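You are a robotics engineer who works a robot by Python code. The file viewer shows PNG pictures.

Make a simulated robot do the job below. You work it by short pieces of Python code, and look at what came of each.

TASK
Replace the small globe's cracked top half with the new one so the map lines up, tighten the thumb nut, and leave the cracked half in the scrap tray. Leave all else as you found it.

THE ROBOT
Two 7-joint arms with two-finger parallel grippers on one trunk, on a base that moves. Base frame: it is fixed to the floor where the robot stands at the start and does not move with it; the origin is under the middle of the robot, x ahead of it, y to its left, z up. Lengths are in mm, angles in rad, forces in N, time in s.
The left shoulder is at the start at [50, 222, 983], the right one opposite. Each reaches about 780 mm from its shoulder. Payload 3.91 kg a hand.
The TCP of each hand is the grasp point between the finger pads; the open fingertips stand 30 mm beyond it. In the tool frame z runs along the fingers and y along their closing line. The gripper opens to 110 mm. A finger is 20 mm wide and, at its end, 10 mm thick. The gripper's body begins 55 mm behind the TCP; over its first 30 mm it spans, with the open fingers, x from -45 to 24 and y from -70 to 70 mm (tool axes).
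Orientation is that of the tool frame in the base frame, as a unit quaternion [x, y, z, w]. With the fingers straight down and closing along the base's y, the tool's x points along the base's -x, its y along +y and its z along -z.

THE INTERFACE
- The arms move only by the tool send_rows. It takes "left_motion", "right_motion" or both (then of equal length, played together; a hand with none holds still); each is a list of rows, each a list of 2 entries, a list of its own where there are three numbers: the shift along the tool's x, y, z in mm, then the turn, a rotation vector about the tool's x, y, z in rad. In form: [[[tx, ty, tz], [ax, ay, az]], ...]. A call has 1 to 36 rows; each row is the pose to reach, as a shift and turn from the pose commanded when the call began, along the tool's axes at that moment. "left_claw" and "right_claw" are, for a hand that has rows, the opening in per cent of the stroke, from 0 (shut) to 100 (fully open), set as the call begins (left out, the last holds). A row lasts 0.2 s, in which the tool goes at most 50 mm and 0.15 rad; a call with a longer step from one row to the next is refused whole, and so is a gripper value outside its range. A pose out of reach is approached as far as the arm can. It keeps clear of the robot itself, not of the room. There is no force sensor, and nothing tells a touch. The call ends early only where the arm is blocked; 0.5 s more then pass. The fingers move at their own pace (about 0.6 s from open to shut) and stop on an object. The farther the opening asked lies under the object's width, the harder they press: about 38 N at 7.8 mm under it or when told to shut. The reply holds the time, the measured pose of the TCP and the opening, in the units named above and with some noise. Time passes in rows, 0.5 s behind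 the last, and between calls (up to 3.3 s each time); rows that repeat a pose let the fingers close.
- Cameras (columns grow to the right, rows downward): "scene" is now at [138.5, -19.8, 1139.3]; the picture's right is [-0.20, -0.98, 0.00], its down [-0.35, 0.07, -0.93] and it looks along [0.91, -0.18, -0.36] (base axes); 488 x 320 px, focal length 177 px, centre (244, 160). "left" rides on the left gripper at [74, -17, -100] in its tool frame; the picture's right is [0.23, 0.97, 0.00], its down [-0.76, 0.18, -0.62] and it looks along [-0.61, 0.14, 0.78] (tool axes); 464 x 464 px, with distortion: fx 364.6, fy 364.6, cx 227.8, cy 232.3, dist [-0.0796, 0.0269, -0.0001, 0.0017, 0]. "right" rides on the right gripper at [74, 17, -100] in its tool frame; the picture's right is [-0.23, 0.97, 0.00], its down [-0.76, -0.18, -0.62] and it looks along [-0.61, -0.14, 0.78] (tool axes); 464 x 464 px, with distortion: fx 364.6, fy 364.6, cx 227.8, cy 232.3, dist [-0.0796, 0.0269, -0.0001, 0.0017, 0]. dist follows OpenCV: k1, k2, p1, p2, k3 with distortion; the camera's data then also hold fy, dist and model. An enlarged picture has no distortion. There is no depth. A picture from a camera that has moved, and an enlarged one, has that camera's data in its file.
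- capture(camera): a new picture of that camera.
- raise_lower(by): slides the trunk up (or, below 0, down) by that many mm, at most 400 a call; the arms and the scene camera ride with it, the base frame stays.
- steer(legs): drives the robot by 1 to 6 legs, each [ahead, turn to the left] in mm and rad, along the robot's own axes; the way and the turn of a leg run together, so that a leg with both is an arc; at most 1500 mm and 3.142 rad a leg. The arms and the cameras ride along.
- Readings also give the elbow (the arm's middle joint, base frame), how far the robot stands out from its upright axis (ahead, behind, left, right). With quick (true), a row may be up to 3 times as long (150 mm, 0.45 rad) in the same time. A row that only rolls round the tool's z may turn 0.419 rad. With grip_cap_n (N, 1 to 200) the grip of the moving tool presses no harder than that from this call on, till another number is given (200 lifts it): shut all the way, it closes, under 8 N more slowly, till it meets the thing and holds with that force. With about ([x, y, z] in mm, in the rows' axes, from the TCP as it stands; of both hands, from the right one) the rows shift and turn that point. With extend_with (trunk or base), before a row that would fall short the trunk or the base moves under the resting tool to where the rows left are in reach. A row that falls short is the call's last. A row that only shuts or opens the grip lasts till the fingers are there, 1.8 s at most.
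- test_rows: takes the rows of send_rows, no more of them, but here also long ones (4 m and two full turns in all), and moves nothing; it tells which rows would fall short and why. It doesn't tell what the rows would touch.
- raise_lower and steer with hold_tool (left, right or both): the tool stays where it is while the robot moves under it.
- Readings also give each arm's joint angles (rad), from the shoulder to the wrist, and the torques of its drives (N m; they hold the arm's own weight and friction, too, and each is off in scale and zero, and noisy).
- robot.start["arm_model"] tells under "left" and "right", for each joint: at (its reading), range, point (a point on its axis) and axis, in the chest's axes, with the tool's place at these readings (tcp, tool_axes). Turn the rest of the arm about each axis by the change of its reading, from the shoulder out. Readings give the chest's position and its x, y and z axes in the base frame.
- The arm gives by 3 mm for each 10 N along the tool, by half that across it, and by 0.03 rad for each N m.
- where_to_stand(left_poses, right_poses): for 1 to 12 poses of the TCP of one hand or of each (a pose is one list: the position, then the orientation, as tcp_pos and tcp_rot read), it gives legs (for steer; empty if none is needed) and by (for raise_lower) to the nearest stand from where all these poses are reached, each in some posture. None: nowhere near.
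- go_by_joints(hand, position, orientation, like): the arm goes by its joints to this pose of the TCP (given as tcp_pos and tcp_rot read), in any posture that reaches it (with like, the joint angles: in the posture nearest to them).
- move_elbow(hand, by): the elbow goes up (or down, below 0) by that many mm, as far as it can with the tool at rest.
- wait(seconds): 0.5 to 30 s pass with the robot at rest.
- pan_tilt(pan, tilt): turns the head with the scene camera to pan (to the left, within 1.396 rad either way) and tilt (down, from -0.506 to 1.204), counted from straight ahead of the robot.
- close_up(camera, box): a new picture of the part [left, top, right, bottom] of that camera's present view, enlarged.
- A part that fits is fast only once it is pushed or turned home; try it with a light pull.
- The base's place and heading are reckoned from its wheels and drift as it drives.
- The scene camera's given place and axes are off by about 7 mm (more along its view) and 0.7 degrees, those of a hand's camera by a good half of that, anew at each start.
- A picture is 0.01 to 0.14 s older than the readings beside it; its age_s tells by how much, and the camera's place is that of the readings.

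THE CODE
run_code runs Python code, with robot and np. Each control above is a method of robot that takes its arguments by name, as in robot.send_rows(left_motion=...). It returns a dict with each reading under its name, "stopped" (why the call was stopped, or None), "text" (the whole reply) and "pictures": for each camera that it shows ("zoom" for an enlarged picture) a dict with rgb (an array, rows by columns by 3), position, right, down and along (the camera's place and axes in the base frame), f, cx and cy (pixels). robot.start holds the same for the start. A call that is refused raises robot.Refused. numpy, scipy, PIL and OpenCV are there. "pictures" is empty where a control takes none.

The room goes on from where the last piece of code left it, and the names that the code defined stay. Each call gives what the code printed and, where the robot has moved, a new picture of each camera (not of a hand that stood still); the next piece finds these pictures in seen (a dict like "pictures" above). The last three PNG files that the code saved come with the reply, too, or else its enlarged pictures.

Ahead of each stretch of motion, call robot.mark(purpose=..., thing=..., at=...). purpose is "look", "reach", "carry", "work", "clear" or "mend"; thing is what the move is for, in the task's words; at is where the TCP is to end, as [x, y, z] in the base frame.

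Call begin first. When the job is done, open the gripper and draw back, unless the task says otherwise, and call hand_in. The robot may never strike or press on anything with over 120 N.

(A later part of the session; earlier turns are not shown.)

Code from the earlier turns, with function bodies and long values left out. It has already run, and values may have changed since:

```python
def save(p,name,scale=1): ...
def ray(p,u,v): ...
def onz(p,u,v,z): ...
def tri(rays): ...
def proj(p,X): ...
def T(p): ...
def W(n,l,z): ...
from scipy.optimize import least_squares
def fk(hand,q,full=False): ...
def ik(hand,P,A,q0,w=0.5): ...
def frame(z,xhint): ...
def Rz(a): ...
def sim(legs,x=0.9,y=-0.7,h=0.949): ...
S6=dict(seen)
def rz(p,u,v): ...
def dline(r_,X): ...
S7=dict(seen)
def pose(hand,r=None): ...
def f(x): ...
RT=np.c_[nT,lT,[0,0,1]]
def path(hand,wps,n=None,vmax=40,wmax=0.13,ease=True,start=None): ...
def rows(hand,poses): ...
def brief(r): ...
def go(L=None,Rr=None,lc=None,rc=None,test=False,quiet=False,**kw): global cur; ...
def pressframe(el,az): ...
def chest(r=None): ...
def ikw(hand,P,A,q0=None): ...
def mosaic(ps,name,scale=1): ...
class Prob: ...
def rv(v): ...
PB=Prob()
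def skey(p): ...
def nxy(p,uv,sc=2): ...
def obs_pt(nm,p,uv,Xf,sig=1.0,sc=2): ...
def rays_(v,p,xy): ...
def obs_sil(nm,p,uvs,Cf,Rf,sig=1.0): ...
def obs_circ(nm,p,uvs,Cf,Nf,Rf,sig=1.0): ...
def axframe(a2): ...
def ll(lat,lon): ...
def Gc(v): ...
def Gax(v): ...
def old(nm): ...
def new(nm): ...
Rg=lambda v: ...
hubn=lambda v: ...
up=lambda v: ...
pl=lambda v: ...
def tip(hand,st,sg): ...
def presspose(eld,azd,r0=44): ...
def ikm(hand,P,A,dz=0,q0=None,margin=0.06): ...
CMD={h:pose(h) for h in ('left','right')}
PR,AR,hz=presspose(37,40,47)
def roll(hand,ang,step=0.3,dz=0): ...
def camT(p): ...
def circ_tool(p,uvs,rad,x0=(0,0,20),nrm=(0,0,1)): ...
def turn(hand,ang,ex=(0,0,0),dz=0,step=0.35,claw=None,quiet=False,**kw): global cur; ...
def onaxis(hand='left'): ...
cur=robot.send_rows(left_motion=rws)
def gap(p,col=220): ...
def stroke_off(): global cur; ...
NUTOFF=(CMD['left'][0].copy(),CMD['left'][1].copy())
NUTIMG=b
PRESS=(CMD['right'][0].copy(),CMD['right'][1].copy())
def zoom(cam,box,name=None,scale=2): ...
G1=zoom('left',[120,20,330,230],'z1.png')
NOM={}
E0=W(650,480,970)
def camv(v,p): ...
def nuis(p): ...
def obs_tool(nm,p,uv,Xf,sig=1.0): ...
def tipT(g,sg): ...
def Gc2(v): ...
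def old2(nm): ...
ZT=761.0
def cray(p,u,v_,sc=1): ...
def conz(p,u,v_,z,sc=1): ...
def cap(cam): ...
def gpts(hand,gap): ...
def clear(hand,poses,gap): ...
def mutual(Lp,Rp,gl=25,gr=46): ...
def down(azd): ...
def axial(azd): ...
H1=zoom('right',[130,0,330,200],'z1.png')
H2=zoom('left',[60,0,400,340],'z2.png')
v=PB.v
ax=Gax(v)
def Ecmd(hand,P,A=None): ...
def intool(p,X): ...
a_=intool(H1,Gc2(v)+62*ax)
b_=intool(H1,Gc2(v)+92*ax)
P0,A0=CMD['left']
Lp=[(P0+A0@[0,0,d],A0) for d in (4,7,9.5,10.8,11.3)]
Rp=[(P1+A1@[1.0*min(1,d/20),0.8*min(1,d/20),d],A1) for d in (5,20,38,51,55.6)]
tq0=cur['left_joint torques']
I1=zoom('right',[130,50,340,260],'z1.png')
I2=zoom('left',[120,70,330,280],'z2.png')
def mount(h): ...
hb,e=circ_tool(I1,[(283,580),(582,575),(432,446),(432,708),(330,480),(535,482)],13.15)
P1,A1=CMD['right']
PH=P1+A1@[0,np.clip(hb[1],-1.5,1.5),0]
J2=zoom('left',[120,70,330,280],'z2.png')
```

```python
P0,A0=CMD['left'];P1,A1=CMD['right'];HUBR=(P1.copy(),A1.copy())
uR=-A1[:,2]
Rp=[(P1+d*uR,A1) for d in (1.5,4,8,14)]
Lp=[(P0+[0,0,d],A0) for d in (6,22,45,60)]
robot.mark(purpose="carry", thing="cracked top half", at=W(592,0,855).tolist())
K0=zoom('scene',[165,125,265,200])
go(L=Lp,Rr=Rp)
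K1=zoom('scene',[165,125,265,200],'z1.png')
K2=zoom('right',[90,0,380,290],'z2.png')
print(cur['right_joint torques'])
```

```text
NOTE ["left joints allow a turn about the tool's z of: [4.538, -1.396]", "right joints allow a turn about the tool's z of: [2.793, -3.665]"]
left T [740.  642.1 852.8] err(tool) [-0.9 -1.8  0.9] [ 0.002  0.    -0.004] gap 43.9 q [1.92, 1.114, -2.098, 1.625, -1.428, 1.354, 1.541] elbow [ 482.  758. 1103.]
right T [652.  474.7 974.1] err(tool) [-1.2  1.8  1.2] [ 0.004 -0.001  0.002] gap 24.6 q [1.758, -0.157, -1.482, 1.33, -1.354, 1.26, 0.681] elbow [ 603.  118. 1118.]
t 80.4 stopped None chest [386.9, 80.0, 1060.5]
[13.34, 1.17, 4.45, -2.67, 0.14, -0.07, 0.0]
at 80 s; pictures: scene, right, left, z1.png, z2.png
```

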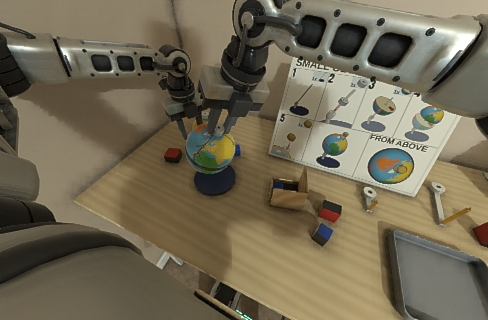

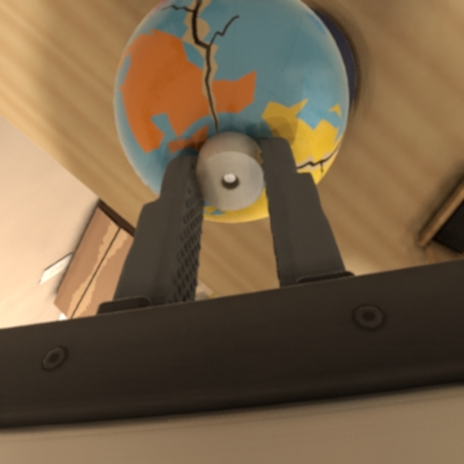

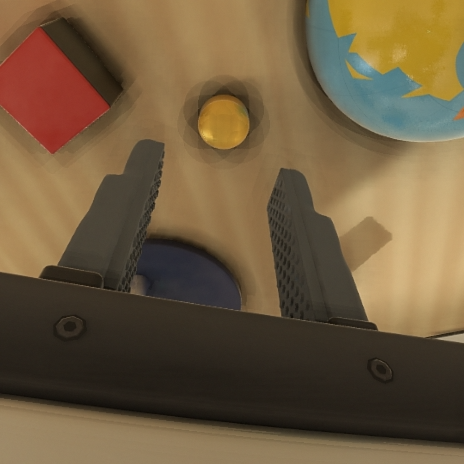

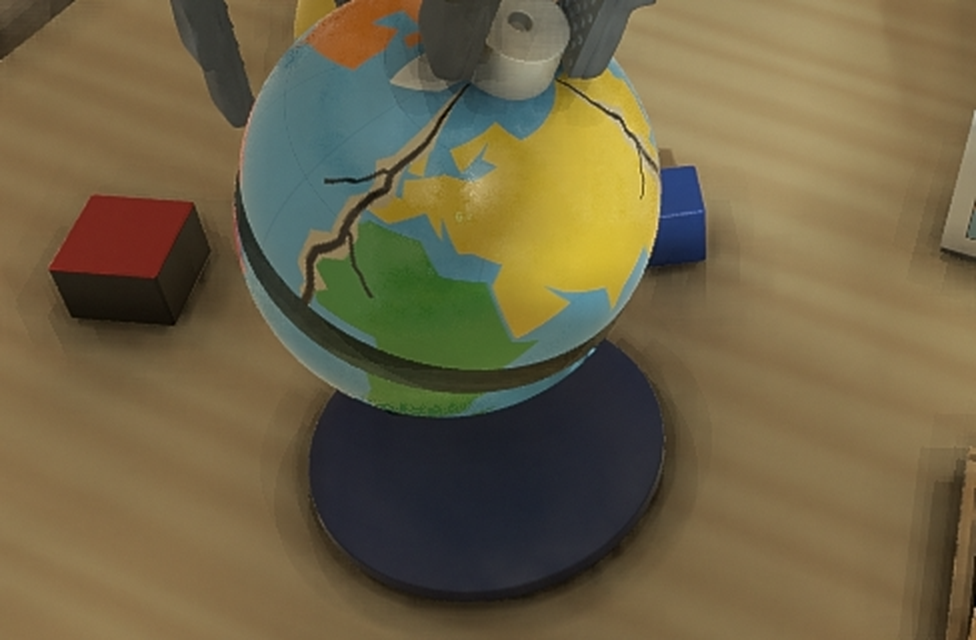

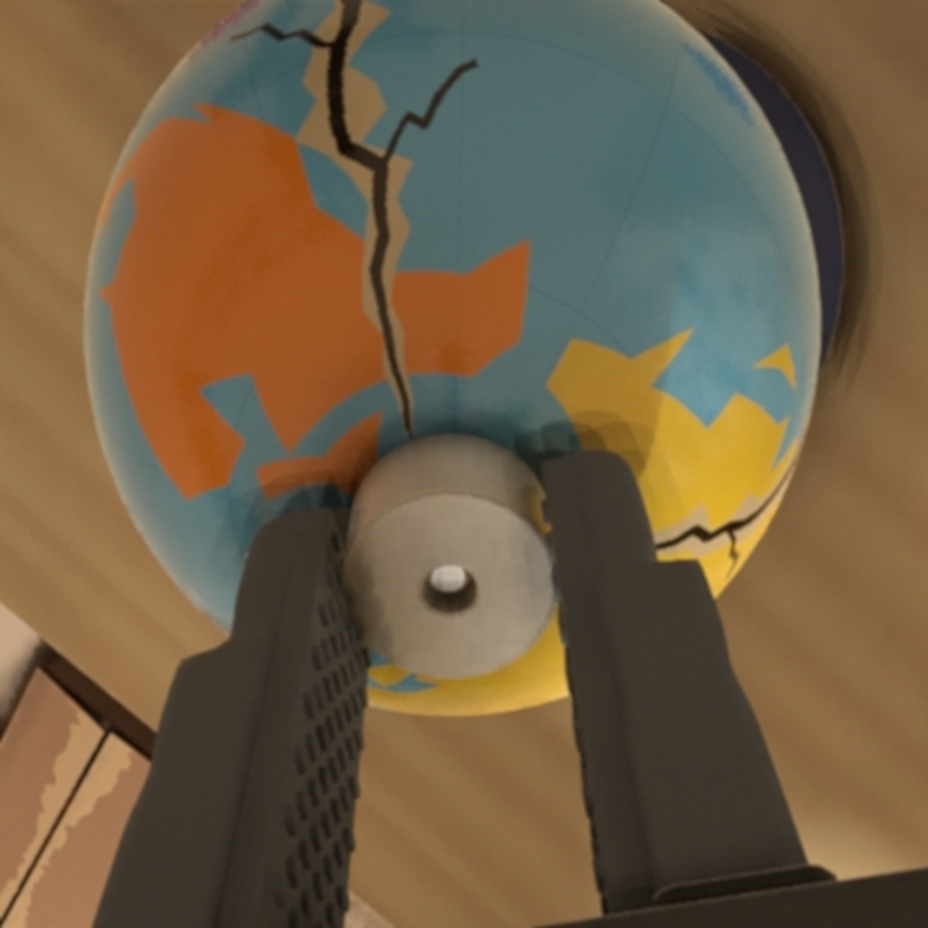

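```python
K3=zoom('left',[160,60,290,190]);K3['free']=True
sc=cap('scene')
p7=dict(S7['right']);p7['cam']='right';p7['state']={'time_s':-1}
print('tray far corners (right cam)',T(conz(p7,74,62,785)),T(conz(p7,160,36,785)))
print('tray (scene)',T(conz(sc,388,229,785)),T(conz(sc,487,257,785)),T(conz(sc,396,319,785)))
p6=dict(S6['scene']);p6['cam']='scene';p6['state']={'time_s':-1}
print('tray (earlier stand)',[T(conz(p6,*uv,785)).round() for uv in [(307,214),(365,207),(341,159),(290,167)]])
TR=W(597,0,ZT+4+94)
ART=down(20)
P1,A1=HUBR
lift=[(P1+d*uR,A1) for d in (24,42,62,82,100)]
Rp=lift+path('right',[(W(640,370,1075),RT@frame([0,0.3,-1],[0.75,0.65,0])),(W(600,70,1010),ART),(TR+[0,0,55],ART)],start=lift[-1],vmax=45)
v=PB.v
ANEW=down(-56);PNEW=Ecmd('left',RT@(v['Cn']+[0,0,92]))
Lp=path('left',[(W(775,650,905),down(30)),(PNEW+[0,0,60],ANEW)],n=len(Rp))
print(len(Rp),mutual(Lp,Rp,44,25));print(clear('left',Lp,44))
print(ikw('left',PNEW,ANEW),ikw('right',TR,ART))
t=go(L=Lp,Rr=Rp,test=True)
```

```text
tray far corners (right cam) [668.903 -86.68  785.   ] [671.217  61.934 785.   ]
tray (scene) [665.46  73.91 785.  ] [ 680.166 -103.768  785.   ] [497.793  78.693 785.   ]
tray (earlier stand) [array([506.,  76., 785.]), array([501., -86., 785.]), array([ 671., -109.,  785.]), array([665.,  69., 785.])]
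19 [90, 99, 111, 124, 136, 156, 193, 231, 273, 315, 357, 399, 437, 469, 495, 521, 546, 564, 572]
[(59, 70), (70, 85), (82, 98), (89, 109), (94, 114), (94, 116), (94, 117), (94, 118), (95, 120), (97, 121), (100, 121), (104, 122), (109, 123), (115, 123), (121, 124), (129, 124), (136, 124), (140, 124), (141, 124)]
(array([ 1.7 ,  0.77, -1.92,  0.93, -1.34,  1.42, -0.82]), np.float64(0.0), array([ 565.,  690., 1083.])) (array([ 1.66,  1.28, -1.72,  2.26, -1.59,  1.51,  0.61]), np.float64(0.0), array([ 414., -223., 1067.]))
19 rows: every row is in reach
at 80 s; pictures: scene, 167_zoom.png
```

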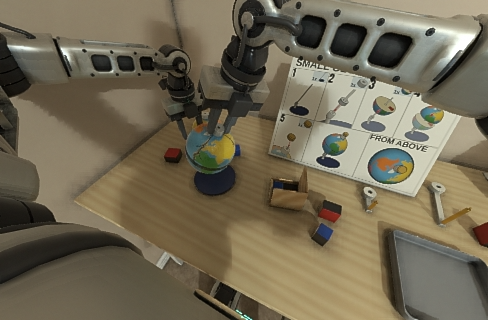

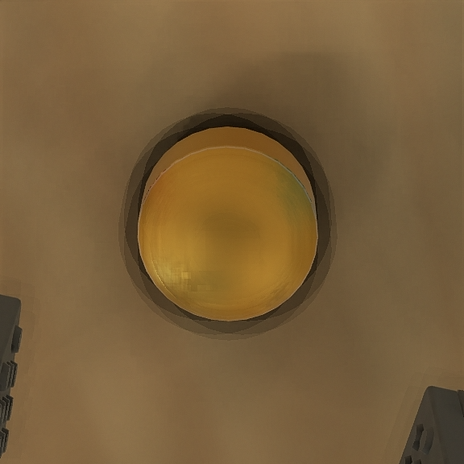

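```python
TR=W(586,-10,ZT+4+94)
Rp=lift+path('right',[(W(640,370,1075),RT@frame([0,0.3,-1],[0.75,0.65,0])),(W(592,60,1010),ART),(TR+[0,0,50],ART)],start=lift[-1],vmax=45)
Lp=path('left',[(W(775,650,905),down(30)),(PNEW+[0,0,60],ANEW)],n=len(Rp))
robot.mark(purpose="carry", thing="cracked top half", at=TR.tolist())
go(L=Lp,Rr=Rp)
M1=zoom('left',[120,0,330,210],'z1.png');M1['free']=True
M2=zoom('scene',[165,110,265,200],'z2.png')
M3=zoom('scene',[350,170,488,320],'z3.png')
```

```text
NOTE ["left joints allow a turn about the tool's z of: [2.094, -3.84]", "right joints allow a turn about the tool's z of: [2.443, -3.491]"]
left T [849.3 666.  912.8] err(tool) [-0.7 -0.2  2.5] [ 0.001 -0.001  0.001] gap 43.9 q [1.812, 0.766, -1.937, 0.92, -1.316, 1.52, -0.827] elbow [ 563.  686. 1111.]
right T [587.9 -12.6 908. ] err(tool) [0.9 3.  1. ] [ 0.002 -0.002 -0.005] gap 24.6 q [1.653, 1.333, -1.529, 2.281, -1.475, 1.649, 0.565] elbow [ 397. -228. 1073.]
t 84.7 stopped None chest [385.9, 79.0, 1064.5]
at 85 s; pictures: scene, right, left, z1.png, z2.png, z3.png
```

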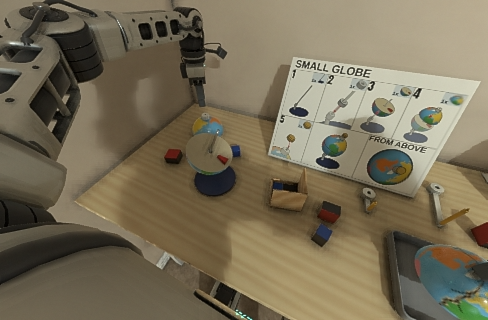

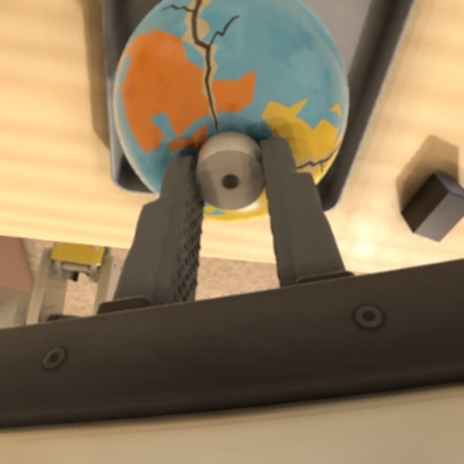

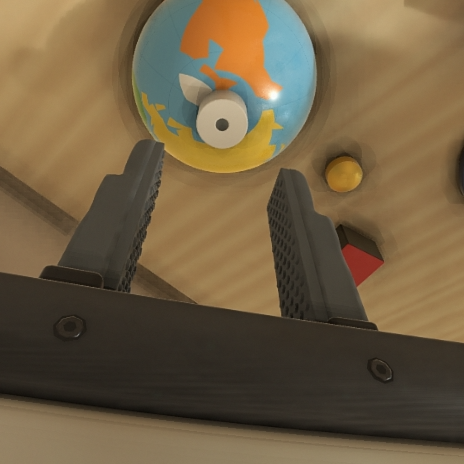

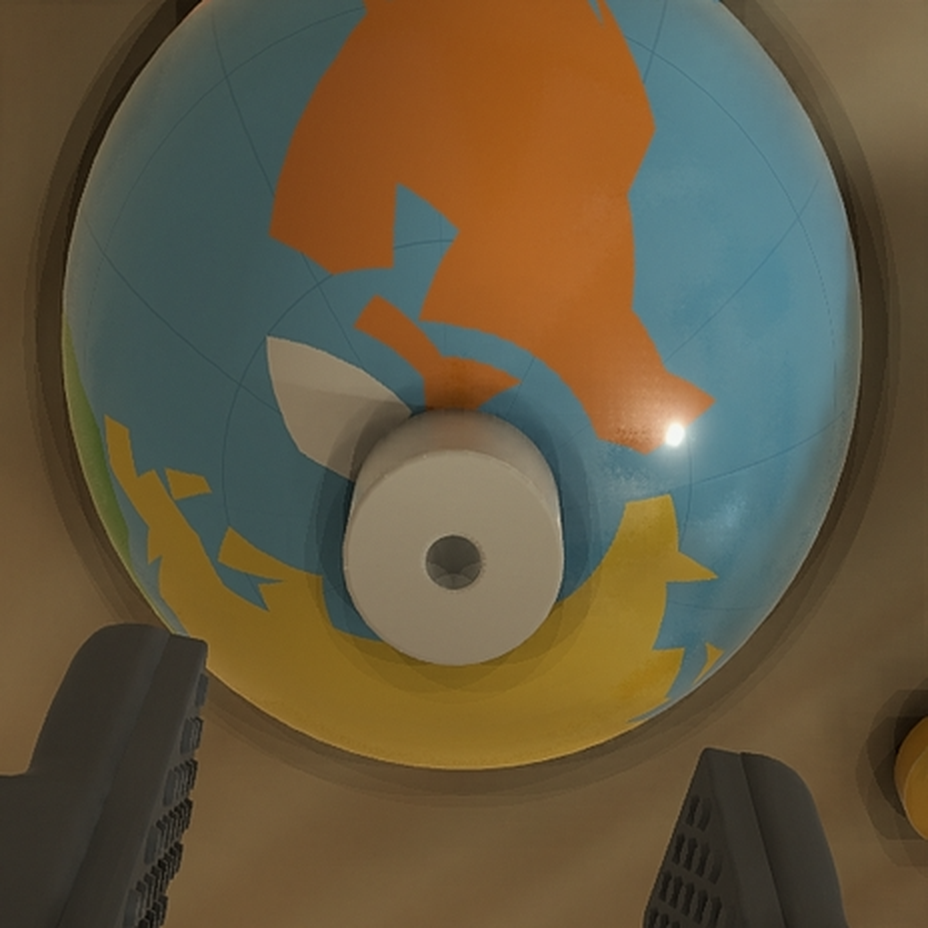

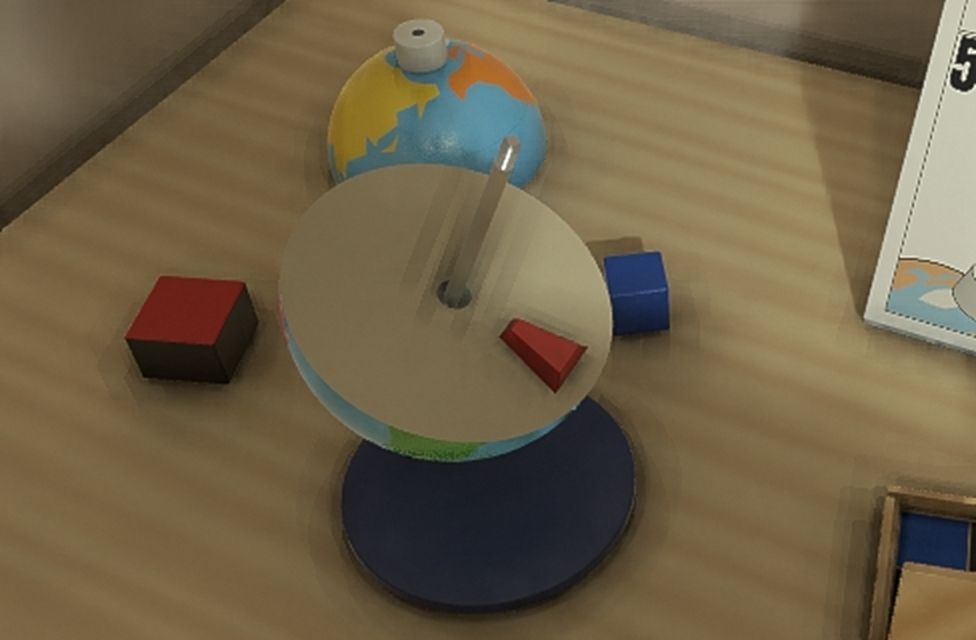

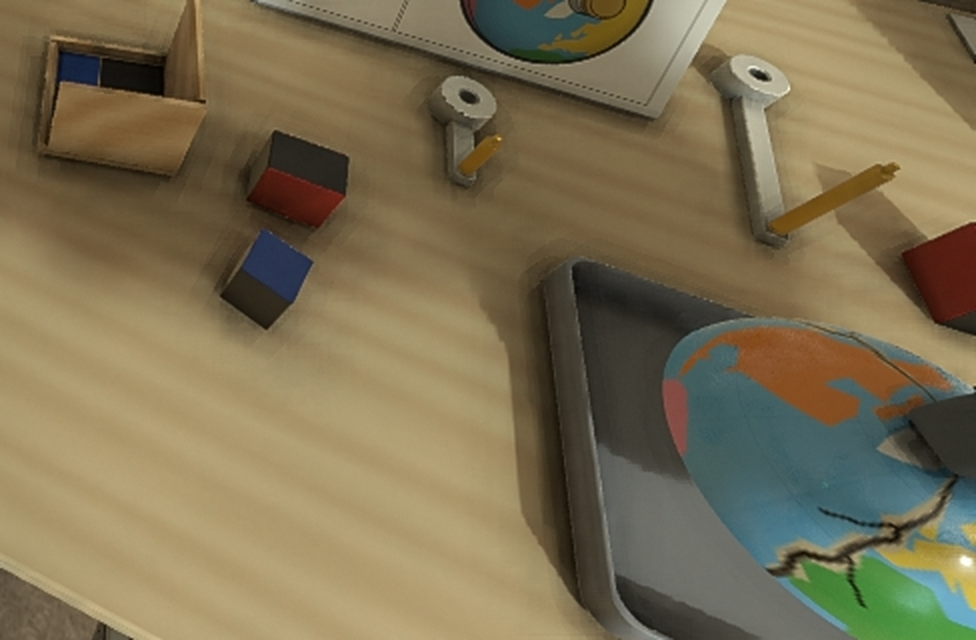

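```python
rc_=cap('right');rc_['free']=True
print('tray rim',[T(conz(rc_,*uv,786)).round() for uv in [(112,175),(103,2),(414,2),(333,203),(150,193)]],'tcp',T(Ecmd('right',CMD['right'][0])).round())
for nm,u_,v_ in [('green',267,336),('hud1',398,183),('hud2',458,231),('hud3',421,319),('alaska',716,402),('alaska2',648,455),('kam',719,577),('newf',270,234)]:
    obs_pt(nm+'_n_M1',M1,(u_,v_),new(nm))
obs_pt('hubn',M1,(454,562),hubn)
obs_circ('hubn rim',M1,[(343,558),(564,558),(454,449),(454,665)],hubn,up,lambda v:v['rh'][0])
obs_sil('silM1',M1,[(455,770),(210,680),(720,660),(330,745),(600,743)],lambda v:RT@v['Cn'],Rg)
PB.res=[(n_,f) for n_,f in PB.res if n_!='new rim']
obs_circ('new rim',H2,[(731,5),(715,150),(737,300),(800,405)],lambda v:RT@v['Cn'],up,Rg,1.5)
for nm,u_,v_ in [('hud1',83,304),('hud2',155,283),('hud3',209,395),('alaska',543,96),('alaska2',528,240),('kam',776,219),('newf',65,459),('japan',855,274)]:
    obs_pt(nm+'_o2_I1',I1,(u_,v_),old2(nm))
obs_pt('rodtip',I1,(427,657),lambda v:Gc(v)+v['htip'][0]*Gax(v))
PB.solve();PB.show('m_left','m_right','E_left','E_right','C','dC','ax','Rg','spin2','Cn','spinn','hh','htip','plate')
v=PB.v;C=Gc(v);ax=Gax(v);MT={h:mount(h) for h in ('left','right')}
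a_=intool(M1,RT@v['Cn']);b_=intool(M1,RT@(v['Cn']+[0,0,92]));print('new half base, tcp goal in L tool',a_,b_,(a_-b_)/92)
print('old half centre in R tool',intool(I1,Gc2(v)))
```

```text
tray rim [array([522.,  64., 786.]), array([627.,  63., 786.]), array([647., -97., 786.]), array([519., -93., 786.]), array([511.,  38., 786.])] tcp [586. -10. 912.]
cost 119.4 nres 662 nvar 204
  big nut top [ 4.5 -0.1  0.2  0.7]
m_left [ 4.64  0.97  4.66  0.   -0.   -0.  ] +- [0.329 0.638 0.965 0.002 0.002 0.002]
m_right [-0.67  4.44  6.16 -0.   -0.   -0.01] +- [0.468 0.709 1.159 0.003 0.003 0.003]
E_left [-1.261  1.149 -0.524 -0.002  0.     0.001] +- [0.482 0.515 0.62  0.002 0.002 0.002]
E_right [-0.428  0.129 -1.493  0.001  0.001  0.002] +- [0.599 0.575 0.822 0.003 0.003 0.003]
C [650.89 518.53 875.54] +- [0.352 0.388 0.84 ]
dC [ 0.263 -0.453  0.498] +- [0.183 0.262 0.426]
ax [ 0.004 -0.399] +- [0.002 0.002]
Rg [60.24] +- [0.172]
spin2 [180.9] +- [0.26]
Cn [848.68 664.42 761.54] +- [0.683 0.69  0.881]
spinn [50.1] +- [0.284]
hh [74.05] +- [0.262]
htip [86.15] +- [0.7]
plate [650.22 518.28 767.54] +- [0.845 0.935 1.663]
new half base, tcp goal in L tool [  1.328   0.026 152.985] [ 1.501  0.066 60.985] [-0.002 -0.     1.   ]
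old half centre in R tool [ 0.546 -0.54  93.712]
at 85 s; pictures: none, as the robot has not moved
```

```python
P0,A0=CMD['left'];P1,A1=CMD['right']
Lp=[(P0+A0@[1.4*min(1,d/20),0.05,d],A0) for d in (8,26,44,55,60,61.3)]
Rp=[(P1+W(2,-4,0)*min(1,d/20)-[0,0,d],A1) for d in (8,24,37,44,48,49.5)]
robot.mark(purpose="carry", thing="cracked top half", at=Rp[-1][0].tolist())
tq0=cur['right_joint torques']
go(L=Lp,Rr=Rp)
print(tq0,cur['right_joint torques'])
N1=zoom('left',[120,70,330,280],'z1.png');N1['free']=True
N2=zoom('right',[60,0,420,300],'z2.png')
```

```text
NOTE ["left joints allow a turn about the tool's z of: [2.094, -3.84]", "right joints allow a turn about the tool's z of: [2.443, -3.491]"]
left T [848.9 663.9 850.3] err(tool) [-0.6  1.4  3.7] [ 0.001 -0.001 -0.002] gap 43.9 q [1.693, 0.766, -1.937, 0.927, -1.332, 1.4, -0.819] elbow [ 564.  690. 1086.]
right T [587.4 -14.4 858.1] err(tool) [-0.7  0.2  1.4] [ 0.004 -0.    -0.005] gap 24.6 q [1.532, 1.342, -1.595, 2.281, -1.614, 1.529, 0.553] elbow [ 398. -228. 1061.]
t 86.1 stopped None chest [385.8, 79.0, 1064.5]
[8.09, -0.03, 4.01, -1.83, 0.08, -0.12, 0.02] [6.98, 0.85, 3.91, -0.92, -0.05, -0.22, 0.08]
at 86 s; pictures: scene, right, left, z1.png, z2.png
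```

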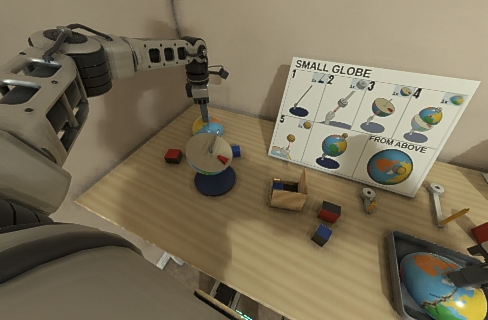

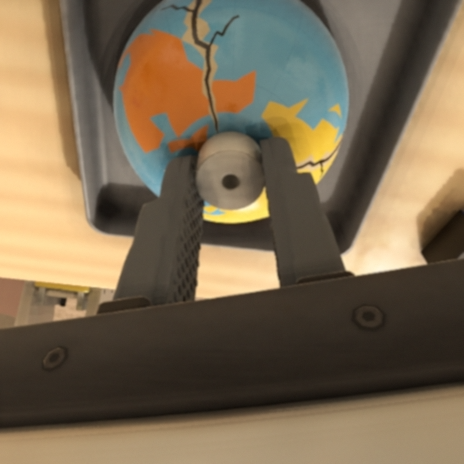

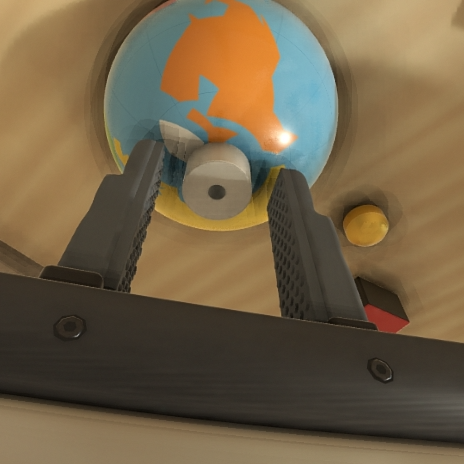

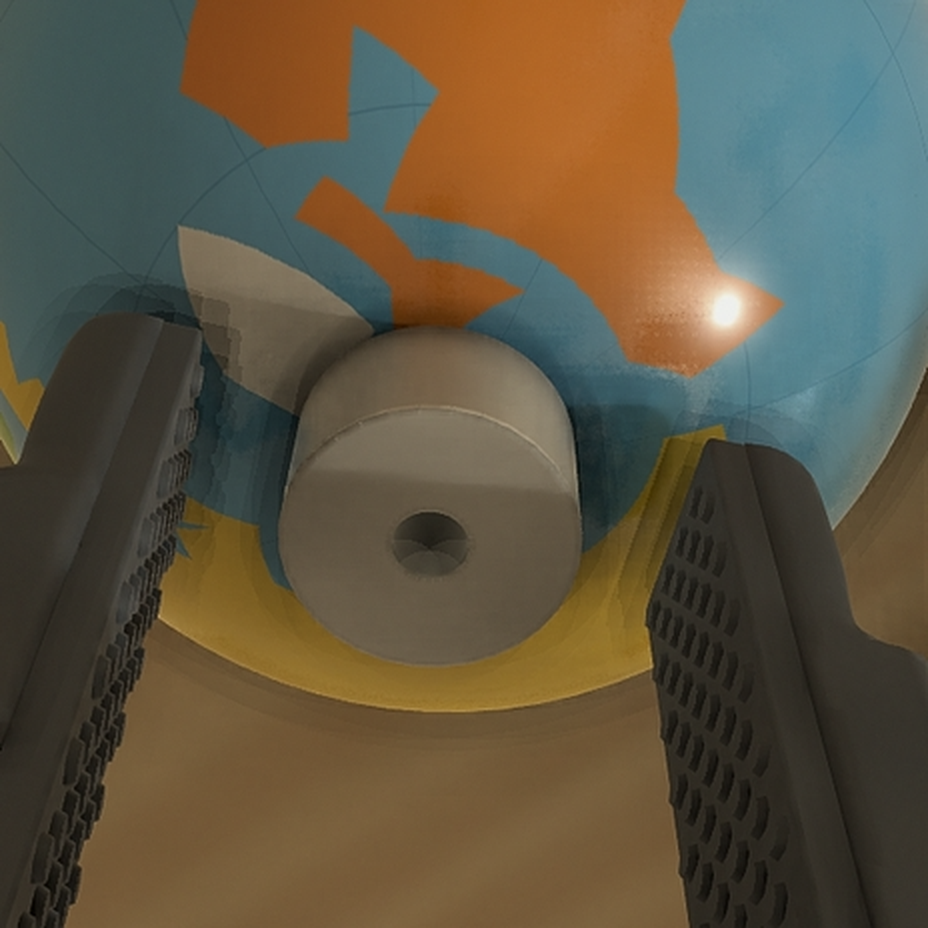

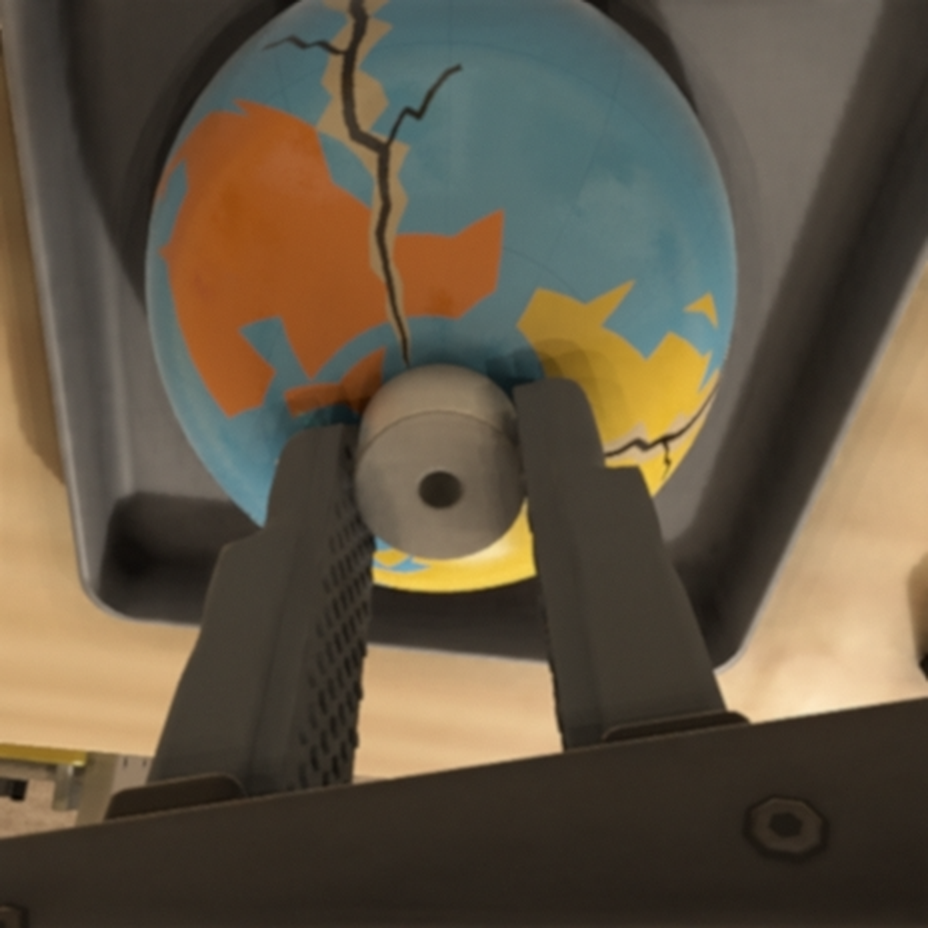

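```python
print(circ_tool(N1,[(279,535),(582,535),(430,405),(430,666),(328,437),(535,440)],13.1),circ_tool(I2,[(286,537),(587,537),(436,406),(436,673),(335,437),(540,441)],13.1))
P0,A0=CMD['left'];Pn=P0+A0@[0.0,-0.5,0]
robot.mark(purpose="reach", thing="new top half", at=Pn.tolist())
go(L=[(Pn,A0)],Rr=[CMD['right']],lc=0,rc=40)
NEWPICK=(Pn.copy(),A0.copy())
O1=zoom('left',[95,0,350,255],'z1.png');O1['free']=True
O2=zoom('right',[60,0,420,300],'z2.png')
```

```text
(array([-0.43, -0.44, 17.72]), array([-0.04, -0.12, -0.02,  0.06,  0.  ,  0.12])) (array([ 0.24, -0.04, 16.15]), array([-0.3 , -0.33,  0.12,  0.25,  0.1 ,  0.13]))
NOTE ["left joints allow a turn about the tool's z of: [2.094, -3.84]", "right joints allow a turn about the tool's z of: [2.443, -3.491]"]
left T [848.5 664.2 852.7] err(tool) [-1.1  2.   1.3] [ 0.001 -0.001 -0.002] gap 23.8 q [1.695, 0.768, -1.937, 0.927, -1.332, 1.401, -0.817] elbow [ 566.  688. 1086.]
right T [587.3 -14.5 858. ] err(tool) [-0.9  0.2  1.5] [ 0.004 -0.     0.003] gap 43.7 q [1.532, 1.344, -1.595, 2.281, -1.614, 1.529, 0.562] elbow [ 398. -228. 1061.]
t 86.7 stopped None chest [385.8, 79.0, 1064.4]
at 87 s; pictures: scene, right, left, z1.png, z2.png
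```

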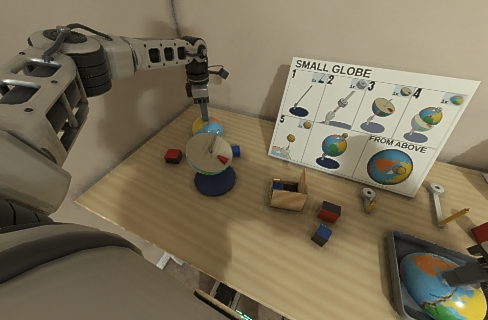

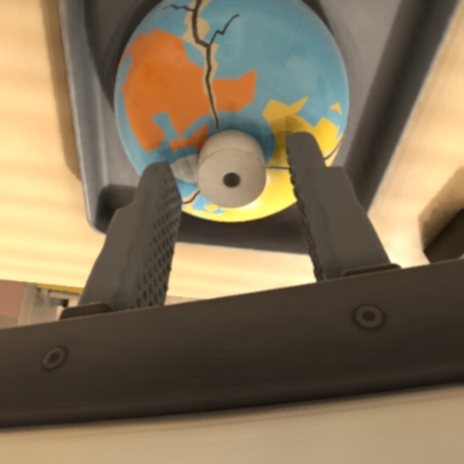

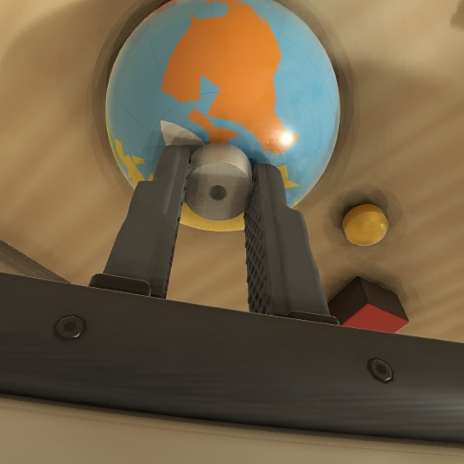

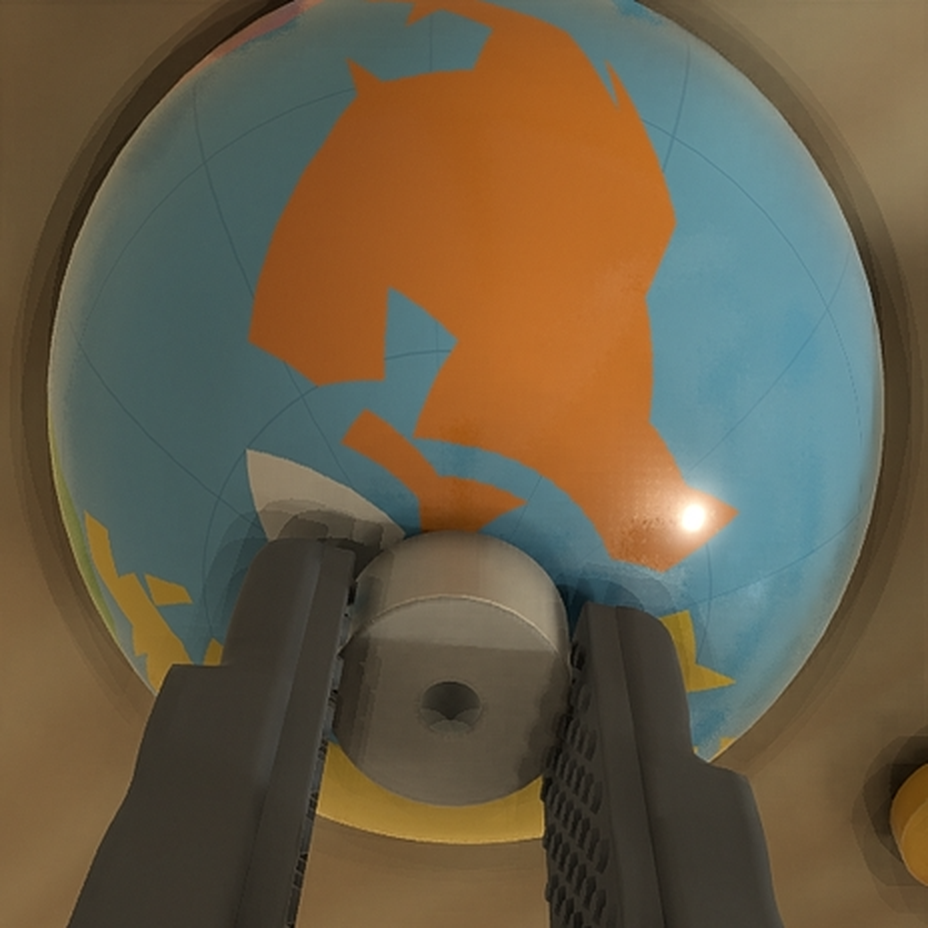

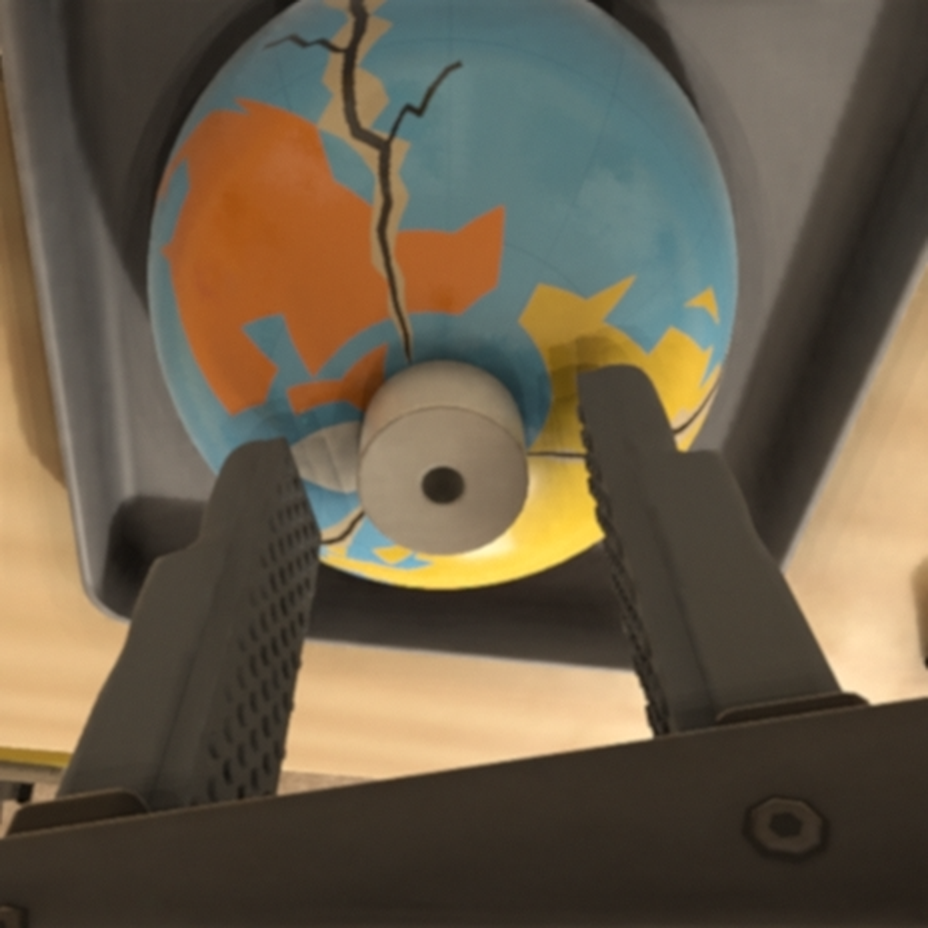

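```python
for nm,u_,v_ in [('green',178,225),('hud1',354,25),('hud2',439,91),('hud3',385,211),('alaska',785,302),('alaska2',692,378),('newf',180,92)]:
    obs_pt(nm+'_n_N1',N1,(u_,v_),new(nm))
obs_circ('hubn rim',N1,[(279,535),(582,535),(430,405),(430,666)],hubn,up,lambda v:v['rh'][0])
PB.solve();v=PB.v;C=Gc(v);ax=Gax(v);MT={h:mount(h) for h in ('left','right')}
PB.show('m_left','E_left','C','ax','spin2','spinn','Cn','hh')
def held(p,feats,sil=(),rim=(),x0=(0,0,92,0,0,0),show=True):
    """pose of a top half in the tool frame: centre, tilt(rx,ry), spin; half frame z = -tool z"""
    o,Rc=MT[p['cam']];v=PB.v;Rg_=v['Rg'][0]
    def fr(x): return rv([x[3],x[4],0])@np.diag([1,-1,-1.])@Rz(x[5])
    def f(x):
        Hm=fr(x);out=[]
        for nm,u_,v_ in feats:
            X=Rc.T@(x[:3]+Rg_*Hm@ll(*v['f_'+nm])-o);out+=list((X[:2]/X[2]-nxy(p,(u_,v_))[0])*p['f'])
        if len(sil):
            d=np.c_[nxy(p,sil),np.ones(len(sil))]@Rc.T;d/=np.linalg.norm(d,axis=1)[:,None];c=x[:3]-o
            out+=list((np.linalg.norm(np.cross(c,d),axis=1)-Rg_)/np.linalg.norm(c)*p['f'])
        if len(rim):
            d=np.c_[nxy(p,rim),np.ones(len(rim))]@Rc.T;n_=Hm[:,2];c=x[:3]+v['hh'][0]*n_;t=((c-o)@n_)/(d@n_)
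            out+=list((np.linalg.norm(o+d*t[:,None]-c,axis=1)-v['rh'][0])/t*p['f'])
        return np.array(out)
    s=min([least_squares(f,np.r_[x0[:5],a],loss='soft_l1') for a in (0,2,4)],key=lambda s:s.cost)
    if show: print('centre',s.x[:3].round(2),'tilt',s.x[3:5].round(4),'spin',round(np.degrees(s.x[5])%360,2),'rms',np.sqrt((s.fun**2).mean()).round(2))
    return s.x[:3],fr(s.x)
HC,HR=held(O1,[('green',246,449),('hud1',389,287),('hud2',458,341),('hud3',414,437),('alaska',739,512),('alaska2',664,573),('kam',738,683),('newf',248,339)],sil=[(440,843),(330,818),(150,686),(780,700)],rim=[(451,594),(451,806),(370,621),(535,625)])
print('reference: old half at nut-off pose')
OC,OR_=held(NUTIMG,[('green',302,77),('hud2',571,67),('hud3',494,141),('alaska',760,357),('alaska2',673,387),('italy',29,252)],sil=[(0,283),(135,490),(740,520),(880,345),(922,150)],rim=[(440,311),(345,343),(535,347)],x0=(0,0,112,0,0,0))
print('at G1');GC,GR=held(G1,[('green',344,209),('hud1',528,127),('hud2',566,198),('hud3',503,265),('alaska',721,453),('alaska2',648,475),('kam',654,605),('newf',384,113),('italy',111,364)],sil=[(58,260),(868,255),(137,3),(790,3),(135,510),(800,515)],rim=[(342,500),(567,500),(454,396)],x0=(0,0,152,0,0,0))
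```

```text
cost 122.4 nres 686 nvar 210
  big nut top [ 4.5 -0.1  0.2  0.7]
m_left [ 4.7   0.84  4.69  0.   -0.   -0.  ] +- [0.321 0.614 0.932 0.002 0.002 0.002]
E_left [-1.283  1.146 -0.602 -0.002  0.     0.001] +- [0.48  0.511 0.618 0.002 0.002 0.002]
C [650.92 518.59 875.44] +- [0.351 0.383 0.832]
ax [ 0.003 -0.399] +- [0.002 0.002]
spin2 [180.83] +- [0.253]
spinn [50.] +- [0.271]
Cn [848.76 664.54 761.51] +- [0.654 0.678 0.868]
hh [74.04] +- [0.247]
centre [ 0.02  0.9  91.27] tilt [-0.014  0.003] spin 106.19 rms 0.39
reference: old half at nut-off pose
centre [ -0.49  -0.19 110.93] tilt [0.001 0.003] spin 82.23 rms 0.89
at G1
centre [ -0.31   1.04 150.27] tilt [-0.003  0.016] spin 82.06 rms 0.56
at 87 s; pictures: none, as the robot has not moved
```

```python
An=NUTOFF[1]; CC=NUTOFF[0]+An@[0.1,-0.05,111.0]   # lower face centre in the left hand's commanded frame
uL=-An[:,2]
print('CC',T(CC),'fit',T(Ecmd('left',C)),'axis',T(uL),T(rv(v['E_left'][3:]).T@ax))
uL=rv(v['E_left'][3:]).T@ax
Aal=frame(-uL,An[:,0])
APL=Aal@Rz(np.radians(24.05))
HB=np.array([-0.3,0.2,91.4])
def placepose(h,A=None): 
    A=APL if A is None else A
    return (CC+h*uL-A@HB,A)
P0,A0=CMD['left']
Amid1=down(-25);Amid2=RT@frame([0,0.22,-1],[np.cos(np.radians(35)),np.sin(np.radians(35)),0])
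Lp=path('left',[(P0+[0,0,45],A0),(W(810,620,1020),Amid1),(W(715,510,1090),Amid2),placepose(122),placepose(100)],vmax=36)
P1,A1=CMD['right']
PRESS2=(PRESS[0]+[0,0,1.0],PRESS[1])
Rp=path('right',[(P1+[0,0,55],A1),(W(565,180,960),RT@frame([0.35,0.25,-0.9],[0.85,0.5,0])),(PRESS[0]+[0,0,70]-65*hz,PRESS[1]),(PRESS[0]+[0,0,24]-12*hz,PRESS[1]),(PRESS[0]+[0,0,12],PRESS[1])],vmax=42)
Rp+=[(PRESS[0]+[0,0,d],PRESS[1]) for d in (8,4,1)]
print(len(Lp),len(Rp))
def halfclear(poses):
    out=[]
    tipL=CC+86.2*uL
    for P,A in poses:
        c=P+A@HB;n_=-A[:,2]
        ds=[]
        for X in [CC+h*uL for h in np.linspace(0,86.2,12)]:
            d=X-c;z=d@n_;r_=np.linalg.norm(d-z*n_)
            ds.append(np.linalg.norm(d)-60 if z>0 else np.hypot(max(r_-60,0),z))
        out.append(round(min(ds)))
    return out
print(halfclear(Lp));print(clear('right',Rp,24));print(mutual(Lp,Rp,24,24))
t=go(L=Lp,Rr=Rp,test=True)
```

```text
CC [652.308 518.849 876.133] fit [652.555 518.52  876.106] axis [ 0.008 -0.395  0.919] [ 0.004 -0.401  0.916]
22 21
[204, 193, 180, 164, 149, 137, 127, 117, 105, 93, 79, 67, 55, 46, 39, 36, 39, 40, 41, 38, 29, 14]
[(407, 91), (413, 124), (408, 137), (384, 148), (349, 157), (312, 163), (277, 166), (242, 166), (206, 160), (169, 150), (135, 136), (104, 120), (79, 103), (58, 85), (40, 66), (27, 42), (28, 22), (30, 13), (28, 9), (26, 5), (25, 2)]
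[588, 587, 573, 537, 486, 436, 389, 340, 294, 254, 223, 207, 202, 198, 185, 149, 127, 116, 110, 105, 98, 86]
22 rows: right hand would fall short: row 7, 8, 9, 10, 11, 12, 13, 14 (row 7: joint 4 at its end (1 is at the shoulder); short by 46.0 mm and 0.087 rad; another posture of the arm reaches the last pose; with extend_with the robot looks for a place from which the rows are in reach)
at 87 s; pictures: scene
```

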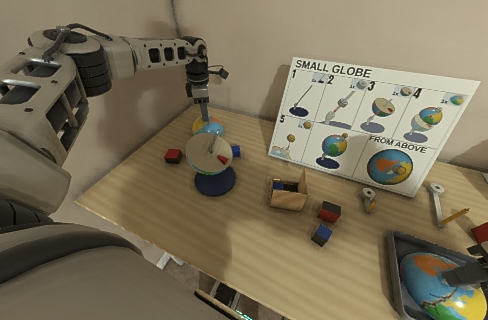

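```python
Lup=[(P0+[0,0,d],A0) for d in (4,16,36,55)]
Rup=[(P1+[0,0,d],A1) for d in (6,24,46,62)]
Lp=path('left',[(W(810,620,1020),Amid1),(W(715,510,1090),Amid2),placepose(122),placepose(100)],vmax=36,start=Lup[-1])
Rp=path('right',[(W(615,200,950),RT@frame([0.12,0.12,-0.98],[0.85,0.5,0])),(W(590,370,920),RT@frame([0.42,0.36,-0.83],[0.8,0.6,0])),(PRESS[0]+[0,0,60]-45*hz,PRESS[1]),(PRESS[0]+[0,0,24]-12*hz,PRESS[1]),(PRESS[0]+[0,0,12],PRESS[1])],vmax=42,start=Rup[-1])
Rp+=[(PRESS[0]+[0,0,d],PRESS[1]) for d in (8,4,1)]
print(len(Lp),len(Rp));print(halfclear(Lp));print(clear('right',Rp,24));print(mutual(Lp,Rp,24,24))
t=go(L=Lup+Lp,Rr=Rup+Rp,test=True)
if 'every row' in t['text']:
    robot.mark(purpose="carry", thing="new top half", at=placepose(0)[0].tolist())
    go(L=Lup,Rr=Rup)
    O3=zoom('left',[95,0,350,255],'z1.png')
    print('image change',np.abs(O3['rgb'][100:300,150:330].astype(float)-O1['rgb'][100:300,150:330]).mean())
```

```text
21 19
[184, 167, 154, 145, 135, 125, 114, 103, 90, 77, 65, 54, 45, 38, 37, 39, 41, 41, 38, 28, 14]
[(397, 136), (362, 144), (325, 150), (290, 154), (256, 156), (223, 157), (193, 155), (161, 150), (122, 142), (87, 133), (58, 122), (38, 99), (30, 72), (26, 44), (29, 23), (30, 13), (28, 9), (26, 5), (25, 2)]
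[562, 513, 463, 412, 362, 314, 268, 217, 174, 144, 137, 157, 180, 166, 142, 127, 119, 113, 108, 98, 86]
25 rows: every row is in reach
NOTE ["left joints allow a turn about the tool's z of: [2.094, -3.84]", "right joints allow a turn about the tool's z of: [2.443, -3.491]"]
left T [849.9 665.6 907.3] err(tool) [-1.5  0.1  1.7] [ 0.     0.    -0.004] gap 23.8 q [1.789, 0.764, -1.915, 0.913, -1.332, 1.517, -0.826] elbow [ 561.  689. 1107.]
right T [588.1 -15.4 920.4] err(tool) [-0.4  1.4  1.1] [ 0.004 -0.     0.003] gap 43.7 q [1.646, 1.335, -1.473, 2.267, -1.445, 1.688, 0.562] elbow [ 397. -232. 1075.]
t 88.0 stopped None chest [385.9, 79.0, 1064.4]
image change 2.7295925925925926
at 88 s; pictures: scene, right, left, z1.png
```

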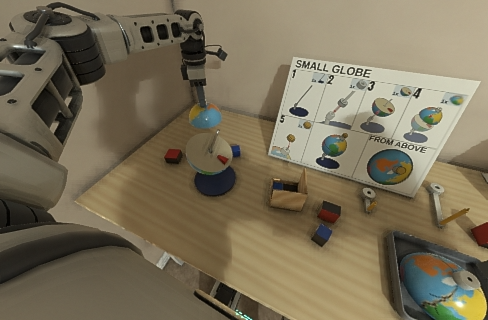

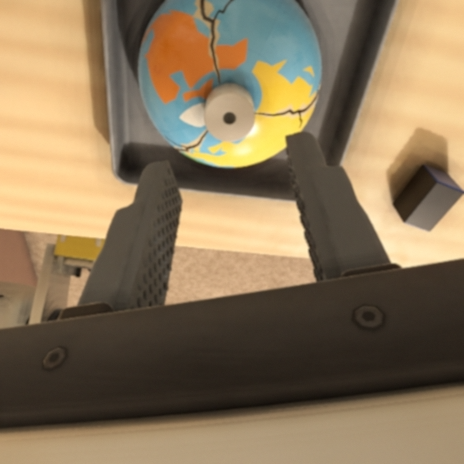

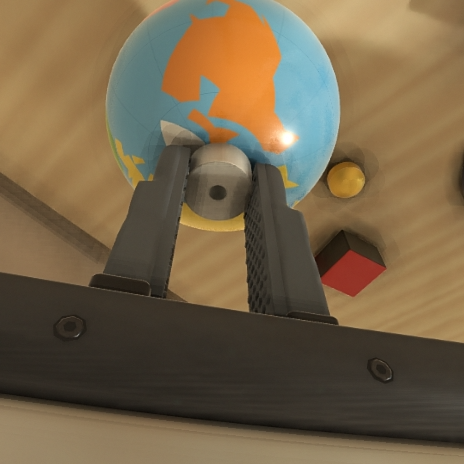

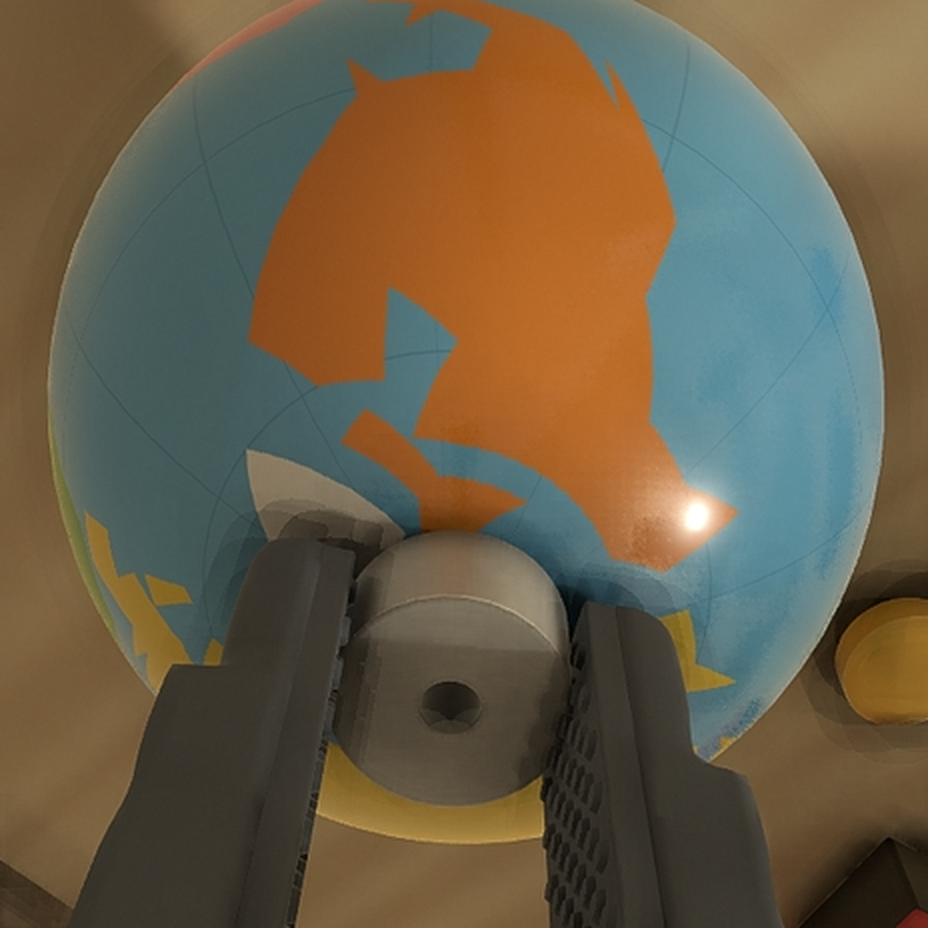

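```python
Q0=zoom('scene',[170,125,250,178],'z3.png')
robot.mark(purpose="carry", thing="new top half", at=placepose(0)[0].tolist())
go(L=Lp,Rr=Rp,rc=22)
Q1=zoom('scene',[165,75,285,195],'z1.png')
Q2=zoom('right',[60,0,400,340],'z2.png')
Q3=zoom('left',[95,0,350,255]);Q3['free']=True
Q4=zoom('right',[100,0,320,110])
```

```text
NOTE ["left joints allow a turn about the tool's z of: [5.411, -0.873]", "right joints allow a turn about the tool's z of: [1.396, -5.061]"]
left T [ 652.7  443.5 1051.1] err(tool) [ 0.6 -0.5  0.9] [ 0.005 -0.     0.002] gap 23.8 q [2.449, 0.475, -2.082, 1.84, -1.005, 1.758, 2.421] elbow [ 519.  617. 1263.]
right T [598.3 476.6 797.1] err(tool) [ 4.7 -1.5 -6.8] [-0.003  0.018  0.   ] gap 23.8 q [1.447, -0.244, -2.023, 1.822, -2.819, 1.23, 1.791] elbow [ 601.  138. 1019.]
t 93.4 stopped None chest [384.8, 79.9, 1062.7]
at 93 s; pictures: scene, right, left, z3.png, z1.png, z2.png
```

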